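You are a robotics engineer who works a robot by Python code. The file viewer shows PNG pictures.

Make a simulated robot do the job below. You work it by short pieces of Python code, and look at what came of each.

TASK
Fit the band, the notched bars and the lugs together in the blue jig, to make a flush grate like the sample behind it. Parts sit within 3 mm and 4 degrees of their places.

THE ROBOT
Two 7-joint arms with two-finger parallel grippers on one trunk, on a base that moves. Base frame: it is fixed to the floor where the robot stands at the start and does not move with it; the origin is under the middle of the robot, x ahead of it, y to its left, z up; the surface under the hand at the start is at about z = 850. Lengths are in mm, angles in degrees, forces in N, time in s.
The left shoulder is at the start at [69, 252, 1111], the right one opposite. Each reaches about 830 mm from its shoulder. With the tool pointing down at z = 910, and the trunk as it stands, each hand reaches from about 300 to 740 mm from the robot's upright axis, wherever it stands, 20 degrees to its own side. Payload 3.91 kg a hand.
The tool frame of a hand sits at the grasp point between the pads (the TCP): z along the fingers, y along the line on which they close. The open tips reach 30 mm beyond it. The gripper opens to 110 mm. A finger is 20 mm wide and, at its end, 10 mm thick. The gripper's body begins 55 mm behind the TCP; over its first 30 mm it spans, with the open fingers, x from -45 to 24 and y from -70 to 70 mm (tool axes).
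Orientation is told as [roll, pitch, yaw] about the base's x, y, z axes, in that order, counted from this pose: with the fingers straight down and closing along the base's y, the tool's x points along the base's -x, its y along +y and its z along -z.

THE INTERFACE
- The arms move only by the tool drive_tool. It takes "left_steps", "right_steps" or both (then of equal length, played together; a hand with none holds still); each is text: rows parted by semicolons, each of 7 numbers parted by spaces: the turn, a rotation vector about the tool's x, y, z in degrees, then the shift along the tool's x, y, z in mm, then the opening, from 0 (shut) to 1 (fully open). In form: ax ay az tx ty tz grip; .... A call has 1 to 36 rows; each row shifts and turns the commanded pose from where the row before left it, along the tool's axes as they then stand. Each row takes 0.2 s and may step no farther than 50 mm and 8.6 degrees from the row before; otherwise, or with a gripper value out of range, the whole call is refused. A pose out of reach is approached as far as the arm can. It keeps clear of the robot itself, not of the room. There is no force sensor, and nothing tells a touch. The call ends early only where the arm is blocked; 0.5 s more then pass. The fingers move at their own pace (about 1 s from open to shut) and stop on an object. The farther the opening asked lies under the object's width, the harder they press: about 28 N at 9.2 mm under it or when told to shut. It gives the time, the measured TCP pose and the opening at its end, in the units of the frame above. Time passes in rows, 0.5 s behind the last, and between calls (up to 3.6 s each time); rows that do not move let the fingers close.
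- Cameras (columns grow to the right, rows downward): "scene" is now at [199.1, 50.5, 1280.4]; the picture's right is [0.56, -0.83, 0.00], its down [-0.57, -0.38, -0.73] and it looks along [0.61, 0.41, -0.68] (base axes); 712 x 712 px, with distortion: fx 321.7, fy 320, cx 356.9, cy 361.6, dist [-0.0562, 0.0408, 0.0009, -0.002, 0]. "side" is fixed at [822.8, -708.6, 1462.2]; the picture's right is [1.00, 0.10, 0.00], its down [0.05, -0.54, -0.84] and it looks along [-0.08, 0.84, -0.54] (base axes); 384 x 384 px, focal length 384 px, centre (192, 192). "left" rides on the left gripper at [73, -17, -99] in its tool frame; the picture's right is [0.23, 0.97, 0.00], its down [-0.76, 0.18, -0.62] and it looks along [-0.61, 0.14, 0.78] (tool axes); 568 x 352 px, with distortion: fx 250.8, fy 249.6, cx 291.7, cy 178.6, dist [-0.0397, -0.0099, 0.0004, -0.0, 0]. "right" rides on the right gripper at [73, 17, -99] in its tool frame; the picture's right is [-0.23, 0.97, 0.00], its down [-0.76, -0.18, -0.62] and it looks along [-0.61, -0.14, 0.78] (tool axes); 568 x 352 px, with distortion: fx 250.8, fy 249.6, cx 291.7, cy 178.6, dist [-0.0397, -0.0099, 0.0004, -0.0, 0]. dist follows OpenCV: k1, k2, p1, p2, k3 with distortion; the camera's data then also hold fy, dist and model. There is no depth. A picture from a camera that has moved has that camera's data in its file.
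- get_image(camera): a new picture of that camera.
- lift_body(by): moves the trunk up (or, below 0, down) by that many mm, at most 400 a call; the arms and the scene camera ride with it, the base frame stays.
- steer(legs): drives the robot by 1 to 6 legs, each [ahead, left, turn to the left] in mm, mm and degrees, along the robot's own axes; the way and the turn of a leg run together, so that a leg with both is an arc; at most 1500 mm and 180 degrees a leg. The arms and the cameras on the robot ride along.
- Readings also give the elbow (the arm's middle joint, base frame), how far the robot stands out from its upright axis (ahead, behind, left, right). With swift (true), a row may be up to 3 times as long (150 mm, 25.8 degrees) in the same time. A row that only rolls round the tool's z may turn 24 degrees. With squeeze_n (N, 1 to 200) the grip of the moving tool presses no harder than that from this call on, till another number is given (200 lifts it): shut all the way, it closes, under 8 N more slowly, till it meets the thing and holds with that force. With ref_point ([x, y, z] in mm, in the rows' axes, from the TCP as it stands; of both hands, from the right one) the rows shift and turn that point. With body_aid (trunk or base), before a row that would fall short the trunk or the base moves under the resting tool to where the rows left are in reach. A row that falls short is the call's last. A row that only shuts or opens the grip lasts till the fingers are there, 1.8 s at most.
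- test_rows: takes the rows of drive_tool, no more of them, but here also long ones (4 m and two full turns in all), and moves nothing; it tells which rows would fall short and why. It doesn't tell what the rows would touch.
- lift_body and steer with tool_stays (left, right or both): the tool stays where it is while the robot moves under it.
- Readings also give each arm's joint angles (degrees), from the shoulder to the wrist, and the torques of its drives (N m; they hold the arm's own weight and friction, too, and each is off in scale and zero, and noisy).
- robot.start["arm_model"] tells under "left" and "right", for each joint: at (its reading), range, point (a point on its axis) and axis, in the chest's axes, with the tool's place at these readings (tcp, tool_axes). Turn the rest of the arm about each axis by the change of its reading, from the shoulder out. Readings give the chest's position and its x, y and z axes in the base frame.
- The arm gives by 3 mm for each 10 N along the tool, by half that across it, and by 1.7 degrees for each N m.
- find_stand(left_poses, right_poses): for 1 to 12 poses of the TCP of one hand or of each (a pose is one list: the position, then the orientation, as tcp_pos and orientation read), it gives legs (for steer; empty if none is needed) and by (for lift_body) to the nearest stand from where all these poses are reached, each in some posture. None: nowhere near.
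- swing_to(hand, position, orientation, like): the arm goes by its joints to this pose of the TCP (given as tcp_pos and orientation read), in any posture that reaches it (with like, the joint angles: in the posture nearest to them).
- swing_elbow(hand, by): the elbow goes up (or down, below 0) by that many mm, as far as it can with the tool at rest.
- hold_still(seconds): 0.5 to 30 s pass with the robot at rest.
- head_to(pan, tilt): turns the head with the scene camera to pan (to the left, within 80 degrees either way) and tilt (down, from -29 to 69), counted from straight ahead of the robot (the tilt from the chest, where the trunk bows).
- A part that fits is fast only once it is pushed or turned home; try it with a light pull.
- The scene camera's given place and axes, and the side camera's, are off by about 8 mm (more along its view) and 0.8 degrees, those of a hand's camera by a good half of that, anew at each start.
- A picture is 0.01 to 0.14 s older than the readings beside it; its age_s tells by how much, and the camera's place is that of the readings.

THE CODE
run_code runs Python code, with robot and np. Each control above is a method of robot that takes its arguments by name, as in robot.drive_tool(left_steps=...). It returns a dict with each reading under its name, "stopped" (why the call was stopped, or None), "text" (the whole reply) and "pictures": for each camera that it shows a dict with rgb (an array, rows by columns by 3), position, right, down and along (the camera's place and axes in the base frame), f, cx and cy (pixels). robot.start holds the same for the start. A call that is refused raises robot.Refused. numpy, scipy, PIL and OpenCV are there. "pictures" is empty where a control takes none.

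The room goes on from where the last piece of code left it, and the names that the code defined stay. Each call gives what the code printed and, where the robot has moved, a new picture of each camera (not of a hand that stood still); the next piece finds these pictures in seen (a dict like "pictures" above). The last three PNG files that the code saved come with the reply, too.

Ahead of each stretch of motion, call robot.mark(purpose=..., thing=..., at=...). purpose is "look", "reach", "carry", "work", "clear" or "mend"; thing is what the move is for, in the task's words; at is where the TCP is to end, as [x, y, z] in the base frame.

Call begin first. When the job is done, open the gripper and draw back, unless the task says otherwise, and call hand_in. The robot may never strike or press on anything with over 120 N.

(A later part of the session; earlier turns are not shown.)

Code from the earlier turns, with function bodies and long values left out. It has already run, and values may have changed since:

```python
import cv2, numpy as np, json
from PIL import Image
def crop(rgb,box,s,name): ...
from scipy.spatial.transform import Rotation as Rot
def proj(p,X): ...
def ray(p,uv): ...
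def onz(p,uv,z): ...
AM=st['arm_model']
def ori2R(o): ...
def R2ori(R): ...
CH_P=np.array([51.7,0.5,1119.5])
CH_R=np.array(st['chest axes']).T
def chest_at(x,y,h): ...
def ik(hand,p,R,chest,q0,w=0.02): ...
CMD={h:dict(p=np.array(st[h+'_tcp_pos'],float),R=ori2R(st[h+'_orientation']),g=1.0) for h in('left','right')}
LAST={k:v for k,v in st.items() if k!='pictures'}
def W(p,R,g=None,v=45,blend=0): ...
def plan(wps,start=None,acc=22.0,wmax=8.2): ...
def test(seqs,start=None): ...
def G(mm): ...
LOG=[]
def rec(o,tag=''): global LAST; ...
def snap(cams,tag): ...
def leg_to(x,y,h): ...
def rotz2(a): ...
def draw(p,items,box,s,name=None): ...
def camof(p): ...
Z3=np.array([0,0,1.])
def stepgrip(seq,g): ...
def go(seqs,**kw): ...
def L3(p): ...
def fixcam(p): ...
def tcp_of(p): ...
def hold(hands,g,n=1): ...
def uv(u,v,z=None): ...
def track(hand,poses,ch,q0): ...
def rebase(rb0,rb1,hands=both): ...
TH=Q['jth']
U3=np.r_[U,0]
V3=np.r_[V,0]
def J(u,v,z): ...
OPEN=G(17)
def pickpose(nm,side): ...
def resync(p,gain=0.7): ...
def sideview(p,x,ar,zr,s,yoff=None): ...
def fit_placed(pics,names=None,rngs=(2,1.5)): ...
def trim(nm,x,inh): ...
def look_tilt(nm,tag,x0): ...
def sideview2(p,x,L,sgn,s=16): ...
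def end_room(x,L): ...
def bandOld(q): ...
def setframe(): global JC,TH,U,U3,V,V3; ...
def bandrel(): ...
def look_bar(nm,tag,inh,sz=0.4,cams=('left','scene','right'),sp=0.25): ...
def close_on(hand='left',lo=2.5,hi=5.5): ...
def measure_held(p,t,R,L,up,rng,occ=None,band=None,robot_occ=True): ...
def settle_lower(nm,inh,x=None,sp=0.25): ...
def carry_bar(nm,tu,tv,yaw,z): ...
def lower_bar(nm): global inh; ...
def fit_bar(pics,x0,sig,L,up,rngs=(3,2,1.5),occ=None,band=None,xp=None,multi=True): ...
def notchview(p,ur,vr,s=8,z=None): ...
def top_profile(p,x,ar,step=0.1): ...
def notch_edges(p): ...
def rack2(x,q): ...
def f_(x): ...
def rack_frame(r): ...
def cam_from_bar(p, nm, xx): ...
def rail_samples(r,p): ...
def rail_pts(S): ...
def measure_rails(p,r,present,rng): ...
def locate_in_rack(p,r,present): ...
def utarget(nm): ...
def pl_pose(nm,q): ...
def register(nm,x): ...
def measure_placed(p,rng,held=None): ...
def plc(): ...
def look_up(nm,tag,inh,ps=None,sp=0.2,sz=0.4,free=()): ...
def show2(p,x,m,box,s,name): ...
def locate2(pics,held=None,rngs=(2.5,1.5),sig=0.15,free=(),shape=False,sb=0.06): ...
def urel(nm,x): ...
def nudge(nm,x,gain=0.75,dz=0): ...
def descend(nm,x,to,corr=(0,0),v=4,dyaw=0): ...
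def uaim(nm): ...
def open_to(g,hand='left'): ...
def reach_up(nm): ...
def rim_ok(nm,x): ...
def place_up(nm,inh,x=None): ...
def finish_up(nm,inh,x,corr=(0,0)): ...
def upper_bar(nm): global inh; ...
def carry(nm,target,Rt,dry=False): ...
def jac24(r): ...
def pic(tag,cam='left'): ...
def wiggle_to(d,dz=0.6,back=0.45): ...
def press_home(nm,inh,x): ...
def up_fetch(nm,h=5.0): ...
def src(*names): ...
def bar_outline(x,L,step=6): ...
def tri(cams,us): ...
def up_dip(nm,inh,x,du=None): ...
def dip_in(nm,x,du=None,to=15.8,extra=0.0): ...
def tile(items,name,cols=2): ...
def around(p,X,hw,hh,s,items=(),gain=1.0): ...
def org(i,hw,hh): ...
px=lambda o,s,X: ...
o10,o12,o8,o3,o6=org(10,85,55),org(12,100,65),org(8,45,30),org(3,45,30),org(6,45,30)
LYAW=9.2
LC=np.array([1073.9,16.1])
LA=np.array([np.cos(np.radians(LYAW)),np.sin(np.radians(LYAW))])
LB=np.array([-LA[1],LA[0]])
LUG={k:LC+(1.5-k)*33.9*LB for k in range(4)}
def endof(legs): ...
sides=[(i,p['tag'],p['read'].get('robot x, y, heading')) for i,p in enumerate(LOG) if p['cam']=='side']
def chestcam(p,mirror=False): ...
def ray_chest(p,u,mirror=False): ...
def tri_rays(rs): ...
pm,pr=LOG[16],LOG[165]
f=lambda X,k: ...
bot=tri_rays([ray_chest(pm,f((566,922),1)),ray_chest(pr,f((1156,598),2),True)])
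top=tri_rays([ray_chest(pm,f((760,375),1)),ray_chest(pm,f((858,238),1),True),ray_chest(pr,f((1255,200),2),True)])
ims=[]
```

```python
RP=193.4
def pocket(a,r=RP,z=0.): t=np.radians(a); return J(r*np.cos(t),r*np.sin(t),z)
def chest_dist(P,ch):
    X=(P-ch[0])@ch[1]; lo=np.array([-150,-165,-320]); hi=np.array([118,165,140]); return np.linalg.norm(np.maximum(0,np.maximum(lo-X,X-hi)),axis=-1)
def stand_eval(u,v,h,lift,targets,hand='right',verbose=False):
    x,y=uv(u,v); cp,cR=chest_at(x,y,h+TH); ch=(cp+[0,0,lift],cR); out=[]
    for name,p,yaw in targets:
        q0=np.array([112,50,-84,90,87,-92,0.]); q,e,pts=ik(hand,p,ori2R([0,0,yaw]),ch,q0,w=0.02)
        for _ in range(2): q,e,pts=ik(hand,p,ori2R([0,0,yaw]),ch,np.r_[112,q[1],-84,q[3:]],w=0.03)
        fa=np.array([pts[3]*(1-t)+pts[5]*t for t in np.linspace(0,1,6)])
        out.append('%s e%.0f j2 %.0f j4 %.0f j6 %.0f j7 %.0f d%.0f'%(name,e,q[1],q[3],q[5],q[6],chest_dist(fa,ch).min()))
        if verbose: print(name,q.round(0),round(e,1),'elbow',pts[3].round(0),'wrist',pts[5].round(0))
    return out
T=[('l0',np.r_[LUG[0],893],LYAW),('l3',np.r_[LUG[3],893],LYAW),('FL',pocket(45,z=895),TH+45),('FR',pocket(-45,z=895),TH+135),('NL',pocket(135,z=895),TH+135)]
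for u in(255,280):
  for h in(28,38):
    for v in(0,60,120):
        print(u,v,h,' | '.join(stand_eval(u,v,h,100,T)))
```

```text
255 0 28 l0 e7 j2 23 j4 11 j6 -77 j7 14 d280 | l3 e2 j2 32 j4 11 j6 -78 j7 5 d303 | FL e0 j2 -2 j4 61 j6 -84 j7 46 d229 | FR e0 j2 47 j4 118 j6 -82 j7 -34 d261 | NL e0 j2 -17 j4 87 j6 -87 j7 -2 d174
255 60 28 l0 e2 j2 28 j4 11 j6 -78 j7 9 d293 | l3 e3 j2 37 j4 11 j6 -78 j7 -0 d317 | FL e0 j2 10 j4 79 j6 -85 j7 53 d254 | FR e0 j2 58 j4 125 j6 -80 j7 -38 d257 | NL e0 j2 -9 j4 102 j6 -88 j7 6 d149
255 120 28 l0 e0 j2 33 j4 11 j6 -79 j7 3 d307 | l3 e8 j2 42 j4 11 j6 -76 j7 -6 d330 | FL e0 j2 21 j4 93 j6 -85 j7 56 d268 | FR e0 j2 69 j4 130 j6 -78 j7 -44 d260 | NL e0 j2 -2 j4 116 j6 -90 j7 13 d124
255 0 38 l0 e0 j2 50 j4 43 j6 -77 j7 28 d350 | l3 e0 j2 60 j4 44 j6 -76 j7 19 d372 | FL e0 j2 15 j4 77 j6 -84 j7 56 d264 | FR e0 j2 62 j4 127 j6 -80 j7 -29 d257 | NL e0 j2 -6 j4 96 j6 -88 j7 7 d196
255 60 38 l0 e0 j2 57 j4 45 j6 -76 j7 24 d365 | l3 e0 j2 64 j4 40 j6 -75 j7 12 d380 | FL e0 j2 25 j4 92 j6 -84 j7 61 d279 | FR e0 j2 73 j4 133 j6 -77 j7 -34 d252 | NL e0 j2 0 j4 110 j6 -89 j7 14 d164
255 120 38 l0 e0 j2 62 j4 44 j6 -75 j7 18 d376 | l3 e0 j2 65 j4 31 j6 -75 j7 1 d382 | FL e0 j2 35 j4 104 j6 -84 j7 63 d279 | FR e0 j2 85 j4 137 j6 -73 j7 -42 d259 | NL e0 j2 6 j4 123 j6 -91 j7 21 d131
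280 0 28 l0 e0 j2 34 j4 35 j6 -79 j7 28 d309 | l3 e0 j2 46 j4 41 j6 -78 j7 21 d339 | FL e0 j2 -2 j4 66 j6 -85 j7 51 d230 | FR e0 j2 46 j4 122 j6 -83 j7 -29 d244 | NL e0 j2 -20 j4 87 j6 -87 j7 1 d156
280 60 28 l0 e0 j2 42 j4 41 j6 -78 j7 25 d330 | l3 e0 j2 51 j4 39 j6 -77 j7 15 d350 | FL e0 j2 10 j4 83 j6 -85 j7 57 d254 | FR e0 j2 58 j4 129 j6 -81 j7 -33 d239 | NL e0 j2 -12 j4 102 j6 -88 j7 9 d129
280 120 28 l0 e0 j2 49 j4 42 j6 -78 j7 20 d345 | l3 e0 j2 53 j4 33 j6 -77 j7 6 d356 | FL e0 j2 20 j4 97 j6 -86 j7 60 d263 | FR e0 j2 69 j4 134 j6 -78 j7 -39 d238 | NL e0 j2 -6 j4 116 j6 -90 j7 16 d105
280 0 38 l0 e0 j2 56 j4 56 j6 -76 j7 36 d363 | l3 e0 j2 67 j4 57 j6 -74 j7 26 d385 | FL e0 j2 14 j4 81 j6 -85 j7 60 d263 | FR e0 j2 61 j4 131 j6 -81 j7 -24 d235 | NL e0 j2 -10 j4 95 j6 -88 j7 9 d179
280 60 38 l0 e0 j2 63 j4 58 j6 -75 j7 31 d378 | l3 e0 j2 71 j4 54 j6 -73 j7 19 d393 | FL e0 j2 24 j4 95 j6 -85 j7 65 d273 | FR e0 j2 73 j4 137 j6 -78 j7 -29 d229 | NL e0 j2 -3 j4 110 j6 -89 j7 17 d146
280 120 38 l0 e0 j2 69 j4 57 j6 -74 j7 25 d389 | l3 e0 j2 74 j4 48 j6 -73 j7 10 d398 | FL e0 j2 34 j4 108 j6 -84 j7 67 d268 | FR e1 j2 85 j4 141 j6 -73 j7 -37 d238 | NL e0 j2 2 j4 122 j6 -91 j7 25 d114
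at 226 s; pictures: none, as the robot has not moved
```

```python
c=camof(LOG[3]); P=onz(c,np.array([[286,108.],[383,272.]]),850); print('rear edge',P@U3,P@V3)
c=camof(pic('downU7','scene')); P=onz(c,np.array([[466,187.],[300,215.]]),850); print('rear edge',P@U3,P@V3)
rb=LAST['robot x, y, heading']
def RF(x,y,z,rb=None):
    rb=rb or LAST['robot x, y, heading']; return np.r_[rotz2(rb[2])@[x,y]+rb[:2],z]
p0,Ra=CMD['left']['p'].copy(),CMD['left']['R'].copy()
park=RF(340,420,1000); Rk=ori2R([0,0,rb[2]-15])
sqL=plan({'left':[W(np.r_[p0[:2],950],Ra,v=28,blend=18),W(park,Rk)]},start={'left':dict(p=p0+1.3*Z3,R=Ra,g=OPEN)})
sqL['left']=stepgrip(sqL['left'],OPEN); test(sqL)
ch=chest_at(*rb); print(track('left',[(park,Rk)],ch,LAST['left_joint angles']))
SC=(265,20,38); print(stand_eval(*SC,100,T,verbose=True)); print(leg_to(*uv(*SC[:2]),SC[2]+TH))
```

```text
rear edge [1189.85 1156.58] [ 788.18 -214.26]
rear edge [1178.5  1187.86] [-480.2    68.97]
test: 14 rows: every row is in reach
[(array([ 124.,   91.,  -79.,  129.,  100., -103.,   24.]), np.float64(0.0), array([ 340.,  910., 1118.]))]
l0 [104.  56. -88.  50.  90. -77.  30.] 0.0 elbow [ 816. -101. 1155.] wrist [1066.   66. 1083.]
l3 [102.  65. -89.  49.  94. -75.  20.] 0.0 elbow [ 808. -153. 1162.] wrist [1082.  -34. 1083.]
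FL [103.  18. -89.  84.  76. -84.  59.] 0.0 elbow [ 760.  104. 1122.] wrist [ 671.  397. 1085.]
FR [100.  65. -95. 131.  69. -79. -29.] 0.0 elbow [ 805. -159. 1153.] wrist [ 709.  127. 1085.]
NL [101.  -5. -97. 101.  71. -88.  10.] 0.0 elbow [ 661.  197. 1105.] wrist [ 400.  360. 1085.]
['l0 e0 j2 56 j4 50 j6 -77 j7 30 d361', 'l3 e0 j2 65 j4 49 j6 -75 j7 20 d381', 'FL e0 j2 18 j4 84 j6 -84 j7 59 d271', 'FR e0 j2 65 j4 131 j6 -79 j7 -29 d245', 'NL e0 j2 -5 j4 101 j6 -88 j7 10 d178']
[87.29927731184657, -367.4436960821664, 62.069186968902684]
at 226 s; pictures: scene, side
```

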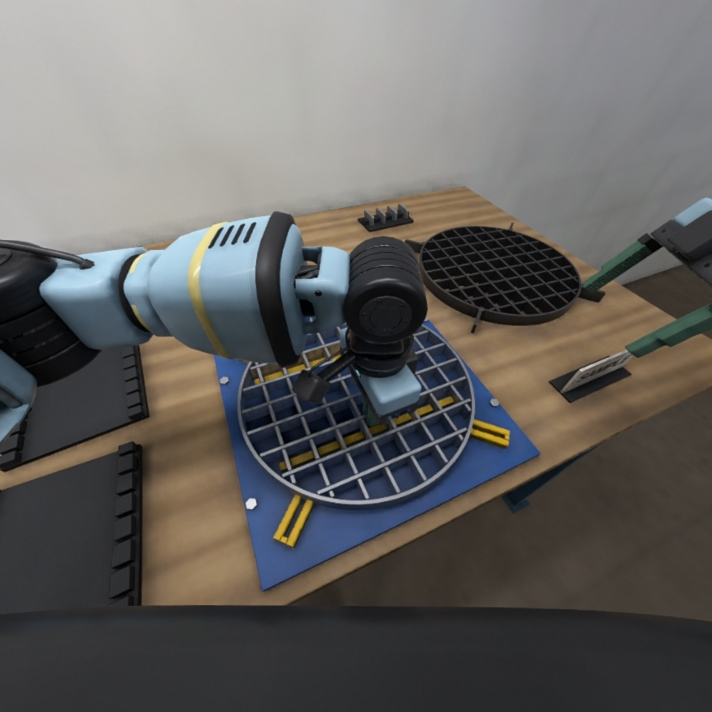

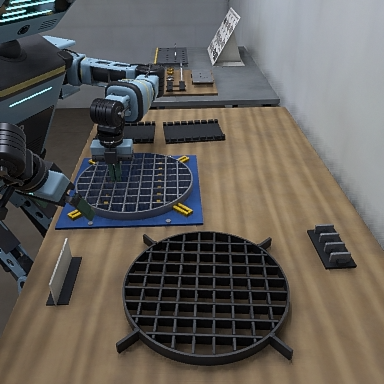

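```python
robot.mark(purpose='clear',thing='notched bar',at=L3(park))
o=go({'left':[(p0+1.3*Z3,Ra,OPEN)]})
if o['left_opening']<13: o=go(hold(['left'],OPEN,1))
o=go(sqL)
S=snap(('scene','left','side'),'barsdone')
robot.mark(purpose='reach',thing='lug',at=L3(np.r_[LUG[0],899]))
o=rec(robot.lift_body(by=100)); print(o['text'])
crop(S['scene']['rgb'],(200,280,550,560),4,'a.png')
```

```text
left 1 rows t= 227.1 cmd [500.5 236.  899.8] read-cmd [ 0.2  2.1 -1. ] [0.07 0.21 0.13] open 17.0 q [114.7, 12.7, -88.3, 102.7, 86.0, -91.5, 24.1]
left 14 rows t= 230.3 cmd [ 533.6  681.4 1000. ] read-cmd [ 0.   2.9 -0.7] [-0.09  0.05  0.1 ] open 16.8 q [116.7, 92.7, -71.7, 129.4, 100.4, -102.1, 23.1]
time: 232.0
left_tcp_pos: [533.0, 682.7, 1097.0]
left_orientation: [-0.1, 0.4, -31.1]
left_opening: 16.8
left_joint angles: [72.1, 85.8, -41.3, 123.6, 96.3, -103.6, 22.8]
left_joint torques: [8.4, 7.42, 7.2, -0.88, -0.08, -0.18, 0.09]
left_elbow: [335.5, 902.8, 1214.1]
right_tcp_pos: [489.5, -86.5, 1116.0]
right_orientation: [0.2, -30.1, 71.7]
right_opening: 110.1
right_joint angles: [81.8, 53.1, -41.3, 87.2, 99.7, -101.5, -55.2]
right_joint torques: [19.55, 4.14, 5.71, 3.45, 0.68, 0.29, -0.09]
right_elbow: [181.2, -183.3, 1150.5]
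trunk travel left (down, up): [-474.0, 40.0]
robot x, y, heading: [89.9, 372.9, -16.2]
stands out: [580.0, 280.0, 652.0, 583.0]
chest position: [105.3, 364.4, 1225.9]
chest axes: [[0.9206, -0.269, -0.2831], [0.2805, 0.9599, 0.0], [0.2717, -0.0794, 0.9591]]
head pan, tilt: [0.0, 49.9]
at 232 s; pictures: scene, right, left, side, a.png
```

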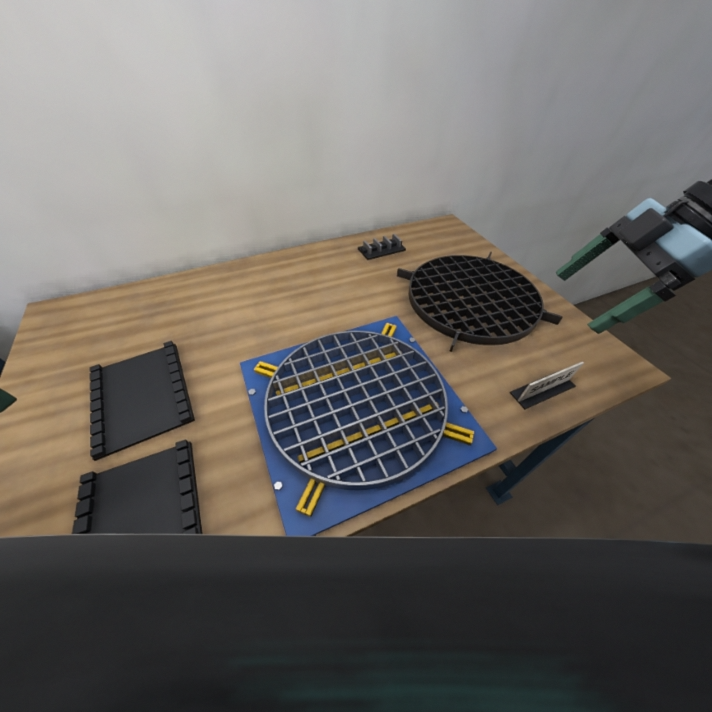

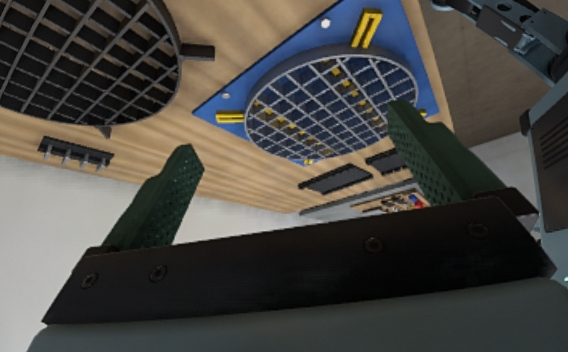

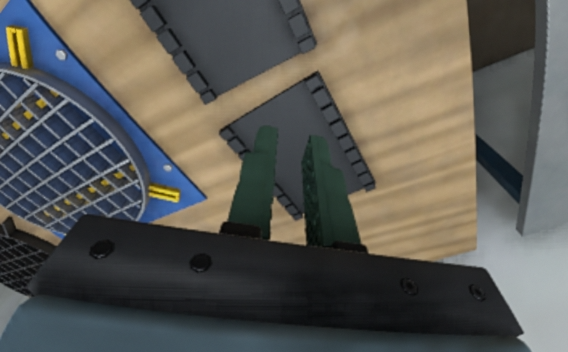

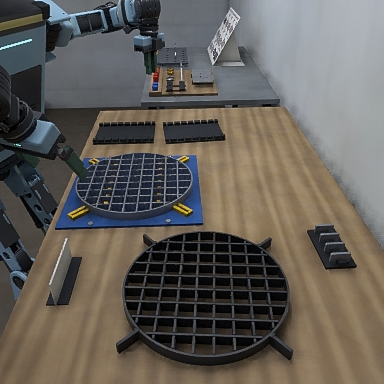

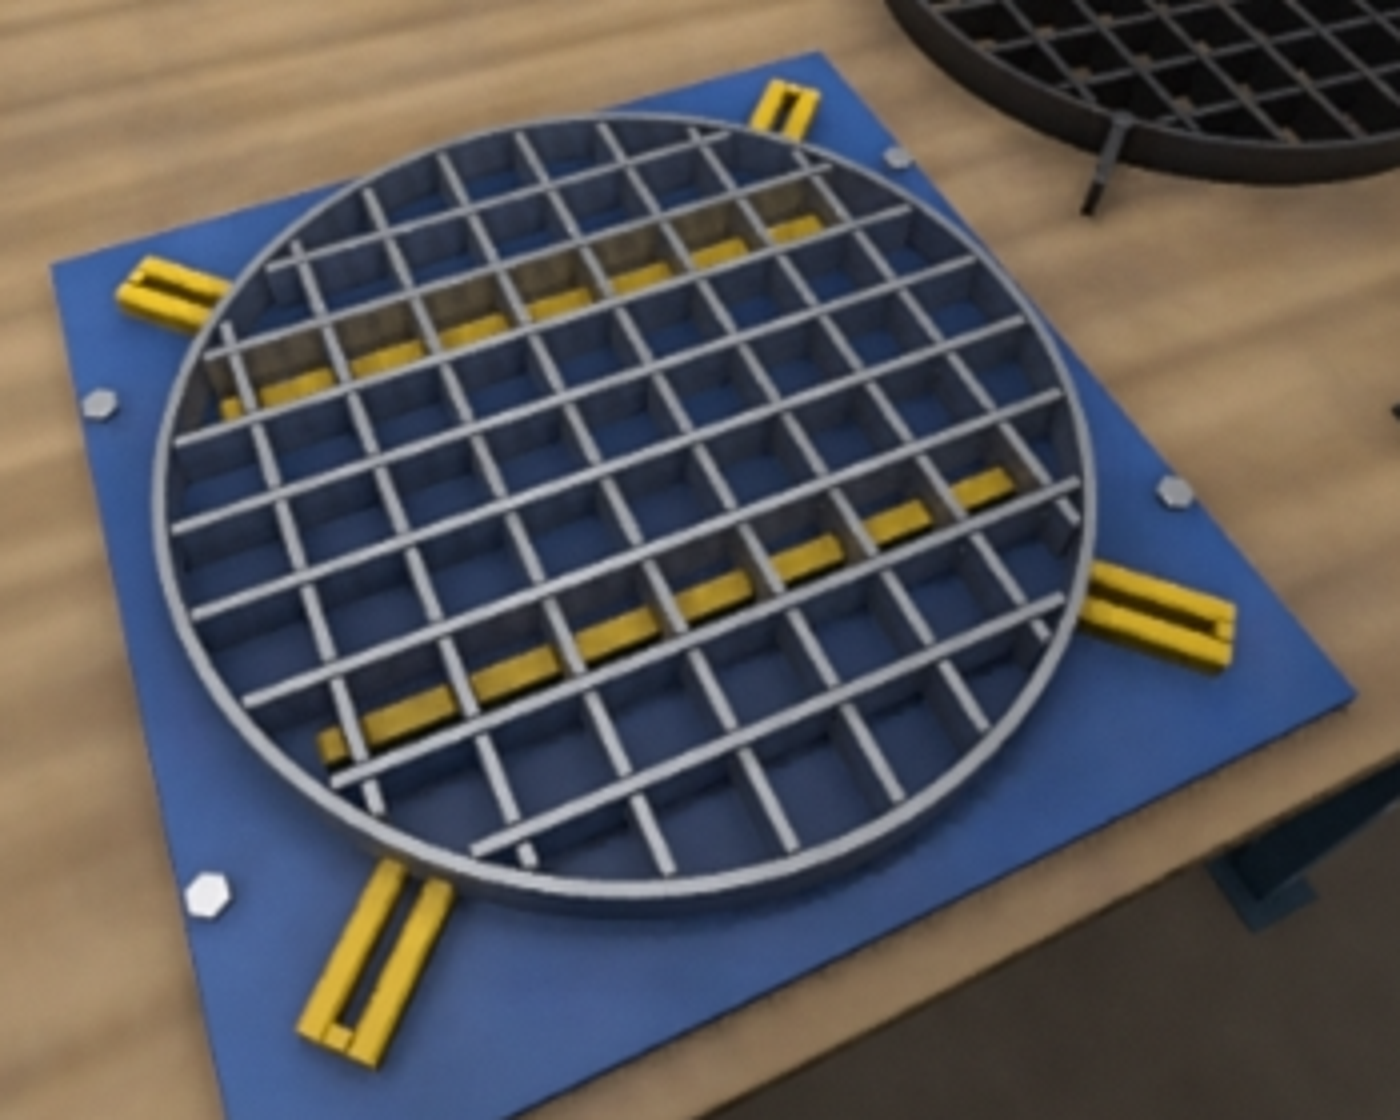

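```python
CH_P0,CH_R0=CH_P.copy(),CH_R.copy()
rb=LAST['robot x, y, heading']; Rz=Rot.from_euler('z',rb[2],degrees=True).as_matrix()
CH_P=Rz.T@(np.array(LAST['chest position'])-[rb[0],rb[1],0]); CH_R=Rz.T@np.array(LAST['chest axes']).T; print(CH_P,CH_R)
for h in('left','right'): CMD[h]['p']=CMD[h]['p']+[0,0,98.5]
for u,h in((285,38),(275,43),(290,43),(270,48)):
    for v in(0,40): print(u,v,h,' | '.join(stand_eval(u,v,h,0,T)))
S=snap(('scene','side','right'),'lifted'); fixcam(S['right'])
cs=camof(S['scene']); c2=camof(S['side'])
for a,b in(((583,364),(66,238)),((527,385),(49,285))):
    X,r=tri([cs,c2],[np.array(a,float),np.array(b,float)]); print(X.round(0),round(X@U3),round(X@V3),r)
for a,b in(((527,385),(66,238)),((583,364),(49,285))):
    X,r=tri([cs,c2],[np.array(a,float),np.array(b,float)]); print(X.round(0),round(X@U3),round(X@V3),r)
x,y,h=rb; a=Rz[:,0]; b=Rz[:,1]; o=np.array([x,y,0]); ims=[]
for p,box,s in((S['side'],(0,100,110,330),4),(S['right'],(400,0,568,230),4)):
    c=camof(p); it=[(proj(c,np.array([o+z*Z3-95*b for z in range(300,1000,20)])),(255,0,0)),(proj(c,np.array([o+820*Z3-95*b+t*a for t in range(-200,201,20)])),(0,255,0)),(proj(c,np.array([o+700*Z3-95*b+t*a for t in range(-200,201,20)])),(255,255,0))]
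    q=dict(p); q['rgb']=np.clip(255*(p['rgb']/255.)**0.6,0,255).astype(np.uint8); ims.append(draw(q,it,box,s))
tile(ims,'a.png')
o=robot.find_stand(right_poses=[[*map(float,LUG[k]),899,0,0,LYAW] for k in(0,3)]+[[*map(float,pocket(a_,z=900)),0,0,TH+w] for a_,w in((45,45),(-45,135),(135,135))]); print(o['text'],endof(o['legs']))
```

```text
[  17.16   -3.87 1225.9 ] [[ 0.96  0.    0.28]
 [-0.    1.   -0.  ]
 [-0.28  0.    0.96]]
285 0 38 l0 e0 j2 48 j4 43 j6 -75 j7 31 d347 | l3 e0 j2 59 j4 46 j6 -73 j7 23 d371 | FL e0 j2 10 j4 70 j6 -80 j7 55 d260 | FR e0 j2 56 j4 125 j6 -77 j7 -26 d258 | NL e0 j2 -11 j4 89 j6 -81 j7 5 d205
285 40 38 l0 e0 j2 53 j4 46 j6 -74 j7 29 d359 | l3 e0 j2 63 j4 46 j6 -73 j7 19 d377 | FL e0 j2 17 j4 82 j6 -80 j7 59 d276 | FR e0 j2 64 j4 129 j6 -76 j7 -28 d251 | NL e0 j2 -7 j4 99 j6 -81 j7 11 d181
275 0 43 l0 e0 j2 57 j4 47 j6 -74 j7 32 d365 | l3 e0 j2 67 j4 49 j6 -72 j7 23 d386 | FL e0 j2 17 j4 76 j6 -79 j7 58 d277 | FR e0 j2 64 j4 128 j6 -75 j7 -25 d262 | NL e0 j2 -5 j4 93 j6 -81 j7 8 d222
275 40 43 l0 e0 j2 61 j4 50 j6 -73 j7 29 d375 | l3 e0 j2 70 j4 48 j6 -71 j7 18 d392 | FL e0 j2 25 j4 86 j6 -79 j7 61 d291 | FR e0 j2 71 j4 132 j6 -74 j7 -28 d253 | NL e0 j2 -1 j4 103 j6 -81 j7 14 d196
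290 0 43 l0 e0 j2 60 j4 55 j6 -73 j7 36 d372 | l3 e0 j2 70 j4 56 j6 -71 j7 27 d392 | FL e0 j2 17 j4 78 j6 -80 j7 60 d277 | FR e0 j2 63 j4 130 j6 -76 j7 -22 d248 | NL e0 j2 -7 j4 93 j6 -81 j7 10 d212
290 40 43 l0 e0 j2 65 j4 57 j6 -72 j7 33 d382 | l3 e0 j2 73 j4 55 j6 -70 j7 22 d398 | FL e0 j2 24 j4 89 j6 -79 j7 64 d287 | FR e0 j2 71 j4 134 j6 -75 j7 -25 d239 | NL e0 j2 -3 j4 103 j6 -81 j7 16 d186
270 0 48 l0 e0 j2 66 j4 53 j6 -72 j7 33 d383 | l3 e0 j2 75 j4 53 j6 -69 j7 23 d401 | FL e0 j2 25 j4 82 j6 -79 j7 61 d295 | FR e0 j2 71 j4 131 j6 -74 j7 -24 d259 | NL e0 j2 1 j4 97 j6 -81 j7 12 d233
270 40 48 l0 e0 j2 70 j4 54 j6 -71 j7 30 d392 | l3 e0 j2 78 j4 51 j6 -69 j7 18 d406 | FL e0 j2 32 j4 92 j6 -78 j7 64 d302 | FR e0 j2 79 j4 135 j6 -72 j7 -27 d254 | NL e0 j2 5 j4 107 j6 -81 j7 17 d205
[ 480. -135.  957.] 457 -199 [array([-13.55,  -7.26]), array([-12.35,   2.53])]
[ 479. -134.  844.] 456 -198 [array([14.35,  7.95]), array([14.69, -4.64])]
[471. -65. 906.] 458 -129 [array([0.83, 0.53]), array([ 0.75, -0.22])]
[ 488. -206.  905.] 456 -271 [array([-0.46, -0.21]), array([-0.48,  0.1 ])]
legs: [[300.0, -225.0, 0.0], [0.0, 0.0, 60.0]]
by: 0.0 [315.2  73.1  43.8 322.3  29.3  35.9]
at 232 s; pictures: scene, side, a.png
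```

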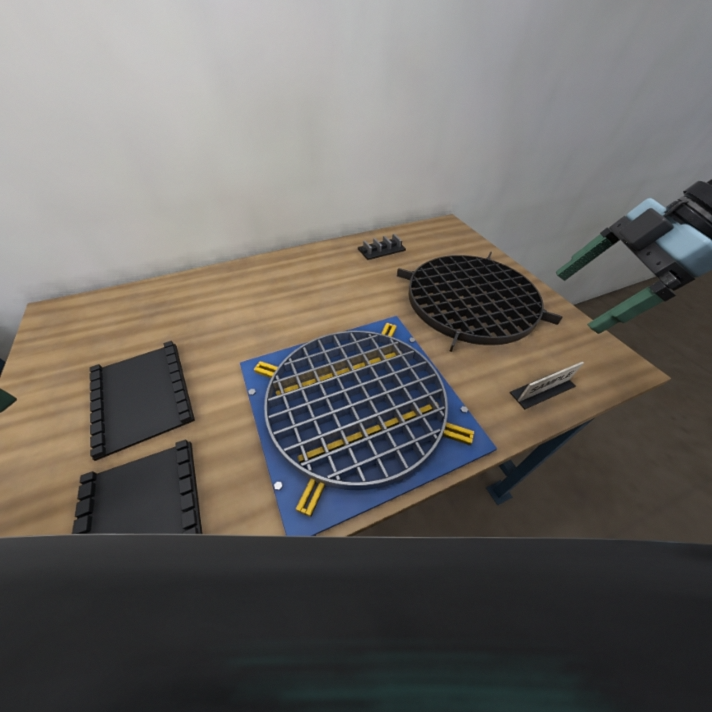

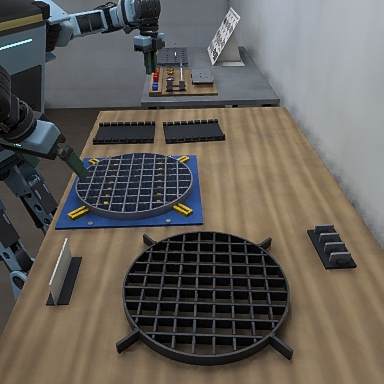

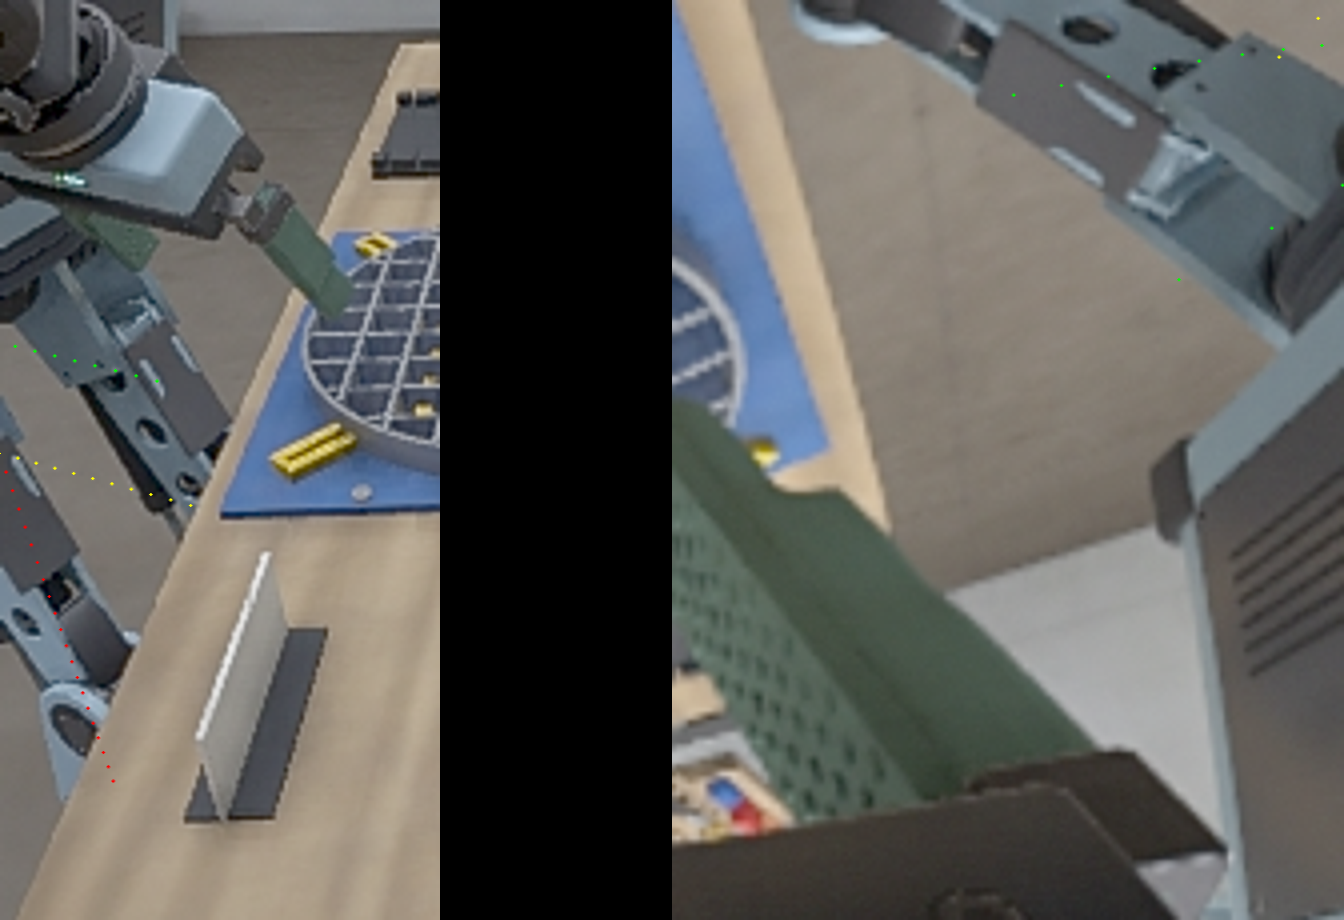

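```python
cr=camof(S['right']); fs=lambda X:(np.array(X,float)+0.5)/4-0.5+[0,100]; fr=lambda X:(np.array([X[0]-672,X[1]],float)+0.5)/4-0.5+[400,0]
for nm_,a_,b_ in(('bracket',(65,385),(1248,35)),('pl top near',(123,352),(1175,130)),('pl bot near',(187,455),(1015,20)),('pl top far',(170,320),(1125,200)),('pl bot far',(230,425),(978,100)),('hole',(152,431),(1088,28)),('chest corner',(178,52),(1178,540))):
    X,r=tri([c2,cr],[fs(a_),fr(b_)]); print(nm_,(Rz.T@(X-[x,y,0])).round(0),r)
q=dict(S['side']); q['rgb']=np.clip(255*(q['rgb']/255.)**0.6,0,255).astype(np.uint8); crop(q['rgb'],(0,40,90,310),4.5,'a.png')
```

```text
bracket [-78.  51. 660.] [array([-0.16,  0.1 ]), array([-0.19,  0.24])]
pl top near [-62. 115. 664.] [array([ 0.2 , -0.27]), array([ 0.18, -0.53])]
pl bot near [ 34.  68. 595.] [array([-0.11,  0.1 ]), array([-0.11,  0.22])]
pl top far [-65. 184. 659.] [array([-0.07,  0.18]), array([-0.03,  0.29])]
pl bot far [ 21. 145. 577.] [array([ 0.06, -0.08]), array([ 0.05, -0.15])]
hole [-11.  75. 607.] [array([-0.19,  0.17]), array([-0.21,  0.38])]
chest corner [-76. 298. 888.] [array([2.18, 3.68]), array([4.57, 3.88])]
at 232 s; pictures: a.png
```

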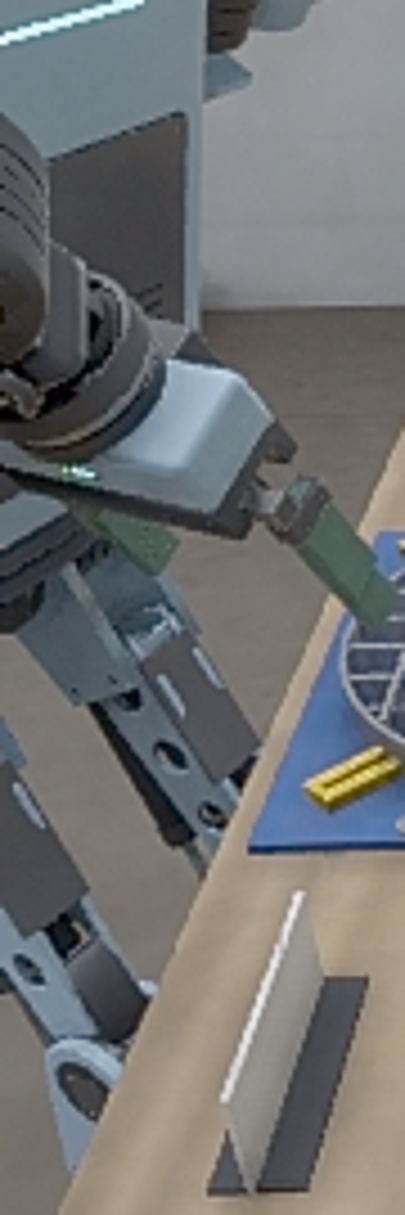

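```python
SC=(282,25,41); leg=leg_to(*uv(*SC[:2]),SC[2]+TH); print(leg)
rb0=list(LAST['robot x, y, heading'])
robot.mark(purpose='reach',thing='lug',at=L3(np.r_[LUG[0],899]))
o=rec(robot.steer(legs=[leg])); print(o['text'],o['stopped'])
rb1=list(LAST['robot x, y, heading']); rebase(rb0,rb1); print(rb1,np.r_[rb1[:2],0]@U3,np.r_[rb1[:2],0]@V3)
if not o['stopped']:
    robot.mark(purpose='look',thing='lug',at=L3(CMD['right']['p']))
    o=rec(robot.head_to(pan=-35,tilt=52))
S=snap(('scene','side','right','left'),'standC')
for h in('right','left'): fixcam(S[h]); print(h,tcp_of(S[h])[0],CMD[h]['p'],R2ori(tcp_of(S[h])[1]),R2ori(CMD[h]['R']))
```

```text
[96.56636856766397, -368.8553406233161, 65.06918696890268]
time: 235.9
left_tcp_pos: [176.7, 586.6, 1099.0]
left_orientation: [0.0, 0.2, 34.5]
left_opening: 16.8
left_joint angles: [72.3, 85.9, -41.3, 123.8, 96.4, -103.6, 22.9]
left_joint torques: [8.19, 6.5, 6.75, -1.34, -0.15, -0.21, 0.06]
left_elbow: [-109.1, 501.7, 1214.7]
right_tcp_pos: [858.0, 227.8, 1118.5]
right_orientation: [-0.1, -30.0, 137.2]
right_opening: 110.1
right_joint angles: [82.1, 53.2, -41.3, 87.3, 99.8, -101.5, -55.2]
right_joint torques: [18.01, 3.5, 5.6, 3.78, 0.56, 0.43, -0.14]
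right_elbow: [818.3, -94.7, 1150.0]
trunk travel left (down, up): [-474.0, 40.0]
robot x, y, heading: [280.6, 53.3, 49.2]
stands out: [580.0, 280.0, 652.0, 583.0]
chest position: [288.2, 66.7, 1226.3]
chest axes: [[0.6262, 0.7266, -0.2827], [-0.7575, 0.6529, 0.0], [0.1846, 0.2141, 0.9592]]
head pan, tilt: [0.0, 49.9]
cut short: leg 1 None
[280.6, 53.3, 49.2] 285.2550572000209 14.38062383253293
right [ 858.49  227.2  1118.19] [ 865.52  223.5  1118.5 ] [ -0.09 -30.04 137.24] [ -0.06 -30.2  137.17]
left [ 177.08  586.83 1098.34] [ 184.83  585.11 1098.5 ] [-0.    0.17 34.45] [ 0.   0.  34.2]
at 237 s; pictures: scene, right, left, side
```

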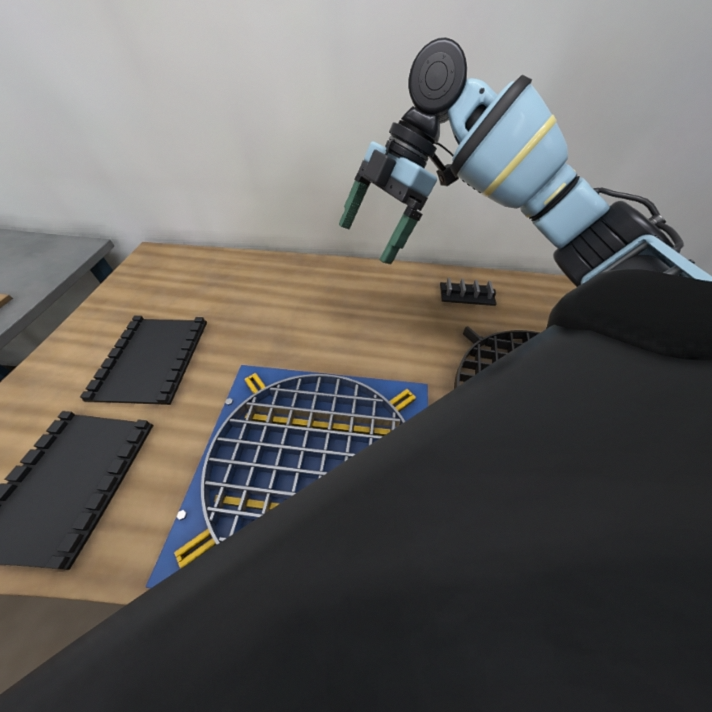

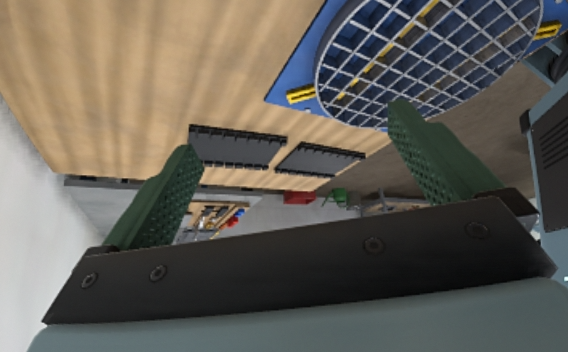

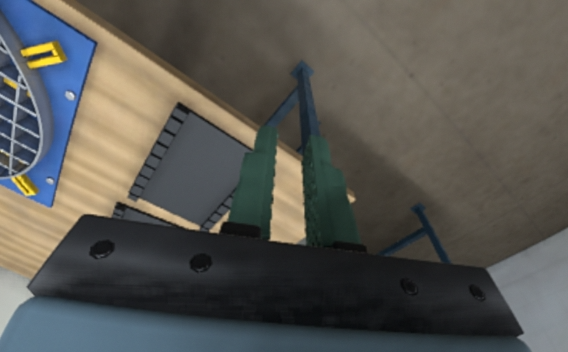

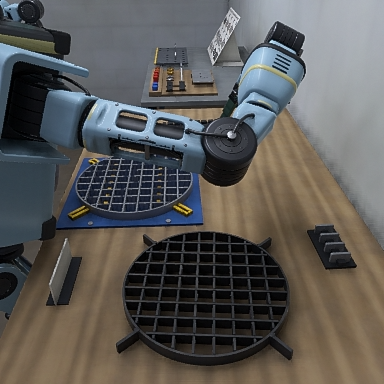

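```python
A=pic('lifted','side')['rgb']; B=S['side']['rgb']
f=lambda im:np.array(Image.fromarray(np.clip(255*(im/255.)**0.7,0,255).astype(np.uint8)).crop((0,170,130,330)).resize((715,880),Image.BICUBIC))
tile([f(A),f(B)],'a.png')
d=np.abs(A.astype(int)-B.astype(int)).max(2); print('sign diff',d[238:305,47:83].max(),np.percentile(d[238:305,47:83],99))
for h in('right','left'):
    tt,Rr=tcp_of(S[h]); CMD[h]['p'][:2]=tt[:2]+ (np.array([0.5,0]) if h=='right' else 0); 
    CMD[h]['R']=Rot.from_euler('z',0.15,degrees=True).as_matrix()@CMD[h]['R']
print(CMD)
```

```text
sign diff 111 73.0
{'left': {'p': array([ 177.08,  586.83, 1098.5 ]), 'R': array([[-0.83, -0.56, -0.  ],
       [-0.56,  0.83, -0.  ],
       [ 0.  ,  0.  , -1.  ]]), 'g': 0.15454545454545454}, 'right': {'p': array([ 858.99,  227.2 , 1118.5 ]), 'R': array([[ 0.64, -0.68, -0.37],
       [-0.59, -0.73,  0.34],
       [-0.5 , -0.  , -0.86]]), 'g': 1.0}}
at 237 s; pictures: a.png
```

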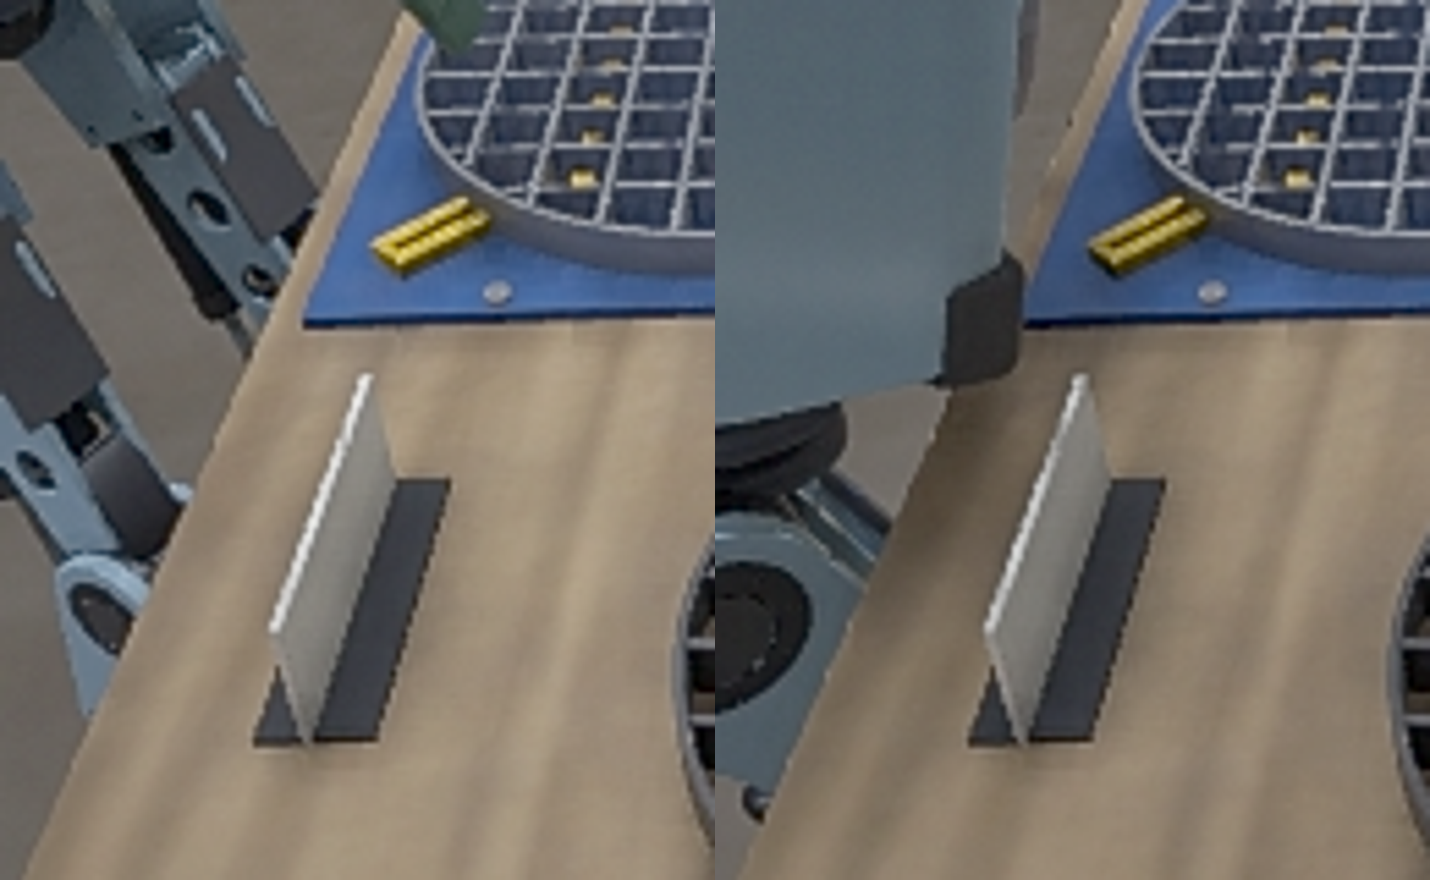

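```python
c12,c10=camof(LOG[12]),camof(LOG[10]); LA3=np.r_[LA,0]; LB3=np.r_[LB,0]; LC3=np.r_[LC,0]
for c,o_,s,b_,t_ in((c12,o12,7,(440,336),(430,404)),(c12,o12,7,(680,293),(665,362)),(c10,o10,8,(470,356),(460,398)),(c10,o10,8,(1095,222),(1095,265))):
    Pb=onz(c,px(o_,s,b_)[None],856.4)[0]; d=ray(c,px(o_,s,t_)[None])[0]; t=((Pb-c['position'])@LA3)/(d@LA3); Pt=c['position']+t*d
    print('face at',round((Pb-LC3)@LA3,1),'top z',round(Pt[2],1))
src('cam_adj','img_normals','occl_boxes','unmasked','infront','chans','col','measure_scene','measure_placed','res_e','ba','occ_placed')
```

```text
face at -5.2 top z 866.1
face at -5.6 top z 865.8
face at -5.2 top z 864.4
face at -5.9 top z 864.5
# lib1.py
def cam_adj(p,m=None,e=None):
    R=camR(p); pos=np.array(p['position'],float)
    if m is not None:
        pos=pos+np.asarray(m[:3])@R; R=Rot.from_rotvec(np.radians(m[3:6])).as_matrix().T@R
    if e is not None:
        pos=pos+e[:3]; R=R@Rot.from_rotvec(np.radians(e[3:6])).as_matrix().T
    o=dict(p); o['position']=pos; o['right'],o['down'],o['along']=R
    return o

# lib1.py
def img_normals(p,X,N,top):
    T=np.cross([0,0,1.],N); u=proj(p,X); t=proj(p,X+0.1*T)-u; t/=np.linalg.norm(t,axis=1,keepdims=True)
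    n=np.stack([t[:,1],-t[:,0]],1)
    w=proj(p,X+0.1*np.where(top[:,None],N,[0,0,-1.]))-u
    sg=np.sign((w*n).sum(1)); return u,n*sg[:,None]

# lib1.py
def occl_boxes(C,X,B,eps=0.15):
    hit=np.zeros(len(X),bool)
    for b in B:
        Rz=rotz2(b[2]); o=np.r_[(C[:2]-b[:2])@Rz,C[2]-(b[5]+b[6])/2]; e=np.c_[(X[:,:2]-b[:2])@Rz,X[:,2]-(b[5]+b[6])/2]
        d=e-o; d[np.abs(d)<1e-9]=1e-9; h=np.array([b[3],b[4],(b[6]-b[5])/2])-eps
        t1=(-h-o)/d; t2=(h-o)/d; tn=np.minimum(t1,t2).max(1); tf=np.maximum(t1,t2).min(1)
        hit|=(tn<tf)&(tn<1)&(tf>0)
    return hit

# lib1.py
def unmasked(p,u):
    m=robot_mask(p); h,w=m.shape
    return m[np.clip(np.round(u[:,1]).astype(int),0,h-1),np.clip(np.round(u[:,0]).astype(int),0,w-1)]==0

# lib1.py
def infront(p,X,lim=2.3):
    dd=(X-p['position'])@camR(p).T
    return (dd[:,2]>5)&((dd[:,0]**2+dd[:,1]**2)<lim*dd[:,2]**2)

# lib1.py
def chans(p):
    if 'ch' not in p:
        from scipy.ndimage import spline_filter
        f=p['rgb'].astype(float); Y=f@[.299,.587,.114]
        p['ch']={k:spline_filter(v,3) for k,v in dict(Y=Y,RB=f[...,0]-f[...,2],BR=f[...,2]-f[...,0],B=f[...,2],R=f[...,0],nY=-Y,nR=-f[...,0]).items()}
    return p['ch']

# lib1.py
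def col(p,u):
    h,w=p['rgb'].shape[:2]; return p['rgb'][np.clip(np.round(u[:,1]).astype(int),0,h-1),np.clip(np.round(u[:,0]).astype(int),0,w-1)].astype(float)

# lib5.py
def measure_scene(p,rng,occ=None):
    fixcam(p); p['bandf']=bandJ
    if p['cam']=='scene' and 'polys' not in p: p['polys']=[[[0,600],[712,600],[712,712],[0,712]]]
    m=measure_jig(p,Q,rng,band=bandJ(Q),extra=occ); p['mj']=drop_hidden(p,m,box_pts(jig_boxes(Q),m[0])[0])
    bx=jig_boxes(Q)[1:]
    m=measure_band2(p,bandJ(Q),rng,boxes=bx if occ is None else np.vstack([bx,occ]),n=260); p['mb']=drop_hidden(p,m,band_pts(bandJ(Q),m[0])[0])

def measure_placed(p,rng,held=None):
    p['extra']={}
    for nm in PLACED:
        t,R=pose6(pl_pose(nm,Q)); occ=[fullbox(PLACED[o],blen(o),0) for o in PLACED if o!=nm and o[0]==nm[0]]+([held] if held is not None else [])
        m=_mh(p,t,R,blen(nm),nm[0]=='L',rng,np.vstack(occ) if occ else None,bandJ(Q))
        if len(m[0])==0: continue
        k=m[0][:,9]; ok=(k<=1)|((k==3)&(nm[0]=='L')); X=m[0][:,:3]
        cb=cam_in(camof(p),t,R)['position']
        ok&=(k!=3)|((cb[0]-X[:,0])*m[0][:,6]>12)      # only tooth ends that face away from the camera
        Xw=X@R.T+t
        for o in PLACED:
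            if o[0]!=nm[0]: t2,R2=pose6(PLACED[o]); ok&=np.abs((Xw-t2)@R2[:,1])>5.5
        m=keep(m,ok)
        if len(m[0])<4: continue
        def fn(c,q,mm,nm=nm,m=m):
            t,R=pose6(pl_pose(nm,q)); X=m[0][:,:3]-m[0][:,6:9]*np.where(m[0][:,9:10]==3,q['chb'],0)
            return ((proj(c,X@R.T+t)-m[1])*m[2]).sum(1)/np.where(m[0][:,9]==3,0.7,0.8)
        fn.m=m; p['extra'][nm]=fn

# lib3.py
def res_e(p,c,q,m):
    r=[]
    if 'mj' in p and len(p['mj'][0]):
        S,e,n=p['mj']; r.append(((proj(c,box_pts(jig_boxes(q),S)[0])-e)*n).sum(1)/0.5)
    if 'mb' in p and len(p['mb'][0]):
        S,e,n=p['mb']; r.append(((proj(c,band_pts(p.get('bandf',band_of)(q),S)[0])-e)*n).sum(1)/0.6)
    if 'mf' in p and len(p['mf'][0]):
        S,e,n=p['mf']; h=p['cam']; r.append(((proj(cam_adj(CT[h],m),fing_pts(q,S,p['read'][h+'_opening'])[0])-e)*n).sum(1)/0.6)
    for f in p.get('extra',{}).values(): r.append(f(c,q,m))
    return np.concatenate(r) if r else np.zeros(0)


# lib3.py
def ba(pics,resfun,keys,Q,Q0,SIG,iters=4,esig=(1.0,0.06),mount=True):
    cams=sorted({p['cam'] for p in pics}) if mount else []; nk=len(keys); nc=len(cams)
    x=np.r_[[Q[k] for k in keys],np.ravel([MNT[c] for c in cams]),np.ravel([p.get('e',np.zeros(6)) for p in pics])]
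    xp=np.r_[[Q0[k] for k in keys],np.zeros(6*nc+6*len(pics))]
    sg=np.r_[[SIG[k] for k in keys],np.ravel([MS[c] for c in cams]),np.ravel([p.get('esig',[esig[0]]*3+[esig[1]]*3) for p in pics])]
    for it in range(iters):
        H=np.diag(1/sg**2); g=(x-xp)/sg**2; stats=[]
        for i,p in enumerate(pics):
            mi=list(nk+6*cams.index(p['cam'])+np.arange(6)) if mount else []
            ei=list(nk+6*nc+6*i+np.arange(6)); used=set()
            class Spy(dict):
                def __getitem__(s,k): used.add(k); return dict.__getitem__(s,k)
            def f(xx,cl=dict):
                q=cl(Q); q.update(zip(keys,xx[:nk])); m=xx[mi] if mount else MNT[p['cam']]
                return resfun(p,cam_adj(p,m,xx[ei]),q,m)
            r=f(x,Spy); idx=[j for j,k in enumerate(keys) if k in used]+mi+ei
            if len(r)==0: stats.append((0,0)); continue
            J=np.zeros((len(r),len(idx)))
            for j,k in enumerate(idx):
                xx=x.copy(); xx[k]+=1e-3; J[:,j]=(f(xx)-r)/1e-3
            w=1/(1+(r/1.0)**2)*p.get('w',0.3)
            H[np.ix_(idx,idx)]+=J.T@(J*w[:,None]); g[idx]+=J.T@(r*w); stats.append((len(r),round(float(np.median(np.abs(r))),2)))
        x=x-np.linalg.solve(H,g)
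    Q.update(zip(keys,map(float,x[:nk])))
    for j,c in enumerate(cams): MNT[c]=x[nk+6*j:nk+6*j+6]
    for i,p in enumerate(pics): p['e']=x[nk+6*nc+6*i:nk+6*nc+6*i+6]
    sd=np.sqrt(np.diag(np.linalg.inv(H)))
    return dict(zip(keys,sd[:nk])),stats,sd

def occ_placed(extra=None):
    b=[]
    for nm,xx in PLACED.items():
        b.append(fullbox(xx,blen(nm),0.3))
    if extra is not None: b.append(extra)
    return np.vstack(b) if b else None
at 237 s; pictures: none, as the robot has not moved
```

```python
OPL=G(22); RL=ori2R([0,0,LYAW])
p0,Ra=CMD['right']['p'].copy(),CMD['right']['R'].copy()
hov=np.r_[LUG[0],930.]
sq=plan({'right':[W(np.r_[LUG[0]+0.08*(p0[:2]-LUG[0]),975],RL,g=OPL,blend=30),W(hov,RL,v=20)]})
o=test(sq)
print([ (q.tolist(),e) for q,e,_ in track('right',[(p,R) for p,R,g in sq['right'][::4]],chest_at(*LAST['robot x, y, heading']),LAST['right_joint angles'])])
if 'every row is in reach' in o['text']:
    robot.mark(purpose='reach',thing='lug',at=L3(np.r_[LUG[0],899])); o=go(sq); print(o['chest position'])
    S=snap(('right','scene','side'),'hoverlug0'); fixcam(S['right']); print(tcp_of(S['right'])[0],R2ori(tcp_of(S['right'])[1]))
    crop(S['right']['rgb'],(100,0,500,250),3.5,'a.png')
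```

```text
test: 22 rows: every row is in reach
[([82.0, 54.0, -41.0, 88.0, 100.0, -101.0, -53.0], np.float64(0.0)), ([78.0, 60.0, -42.0, 90.0, 95.0, -95.0, -32.0], np.float64(0.0)), ([75.0, 64.0, -44.0, 88.0, 88.0, -92.0, -9.0], np.float64(0.0)), ([74.0, 64.0, -45.0, 82.0, 80.0, -93.0, 13.0], np.float64(0.0)), ([75.0, 60.0, -46.0, 69.0, 71.0, -96.0, 32.0], np.float64(0.0)), ([74.0, 56.0, -46.0, 57.0, 67.0, -93.0, 33.0], np.float64(0.0))]
right 22 rows t= 242.3 cmd [1065.8   66.3  930. ] read-cmd [-0.2 -0.9  1. ] [0. 0. 0.] open 22.7 q [75.4, 55.1, -49.1, 52.1, 67.7, -90.6, 30.8]
[288.4, 66.7, 1226.3]
[1065.58   64.96  930.59] [-0.    0.1   9.13]
at 242 s; pictures: scene, right, side, a.png
```

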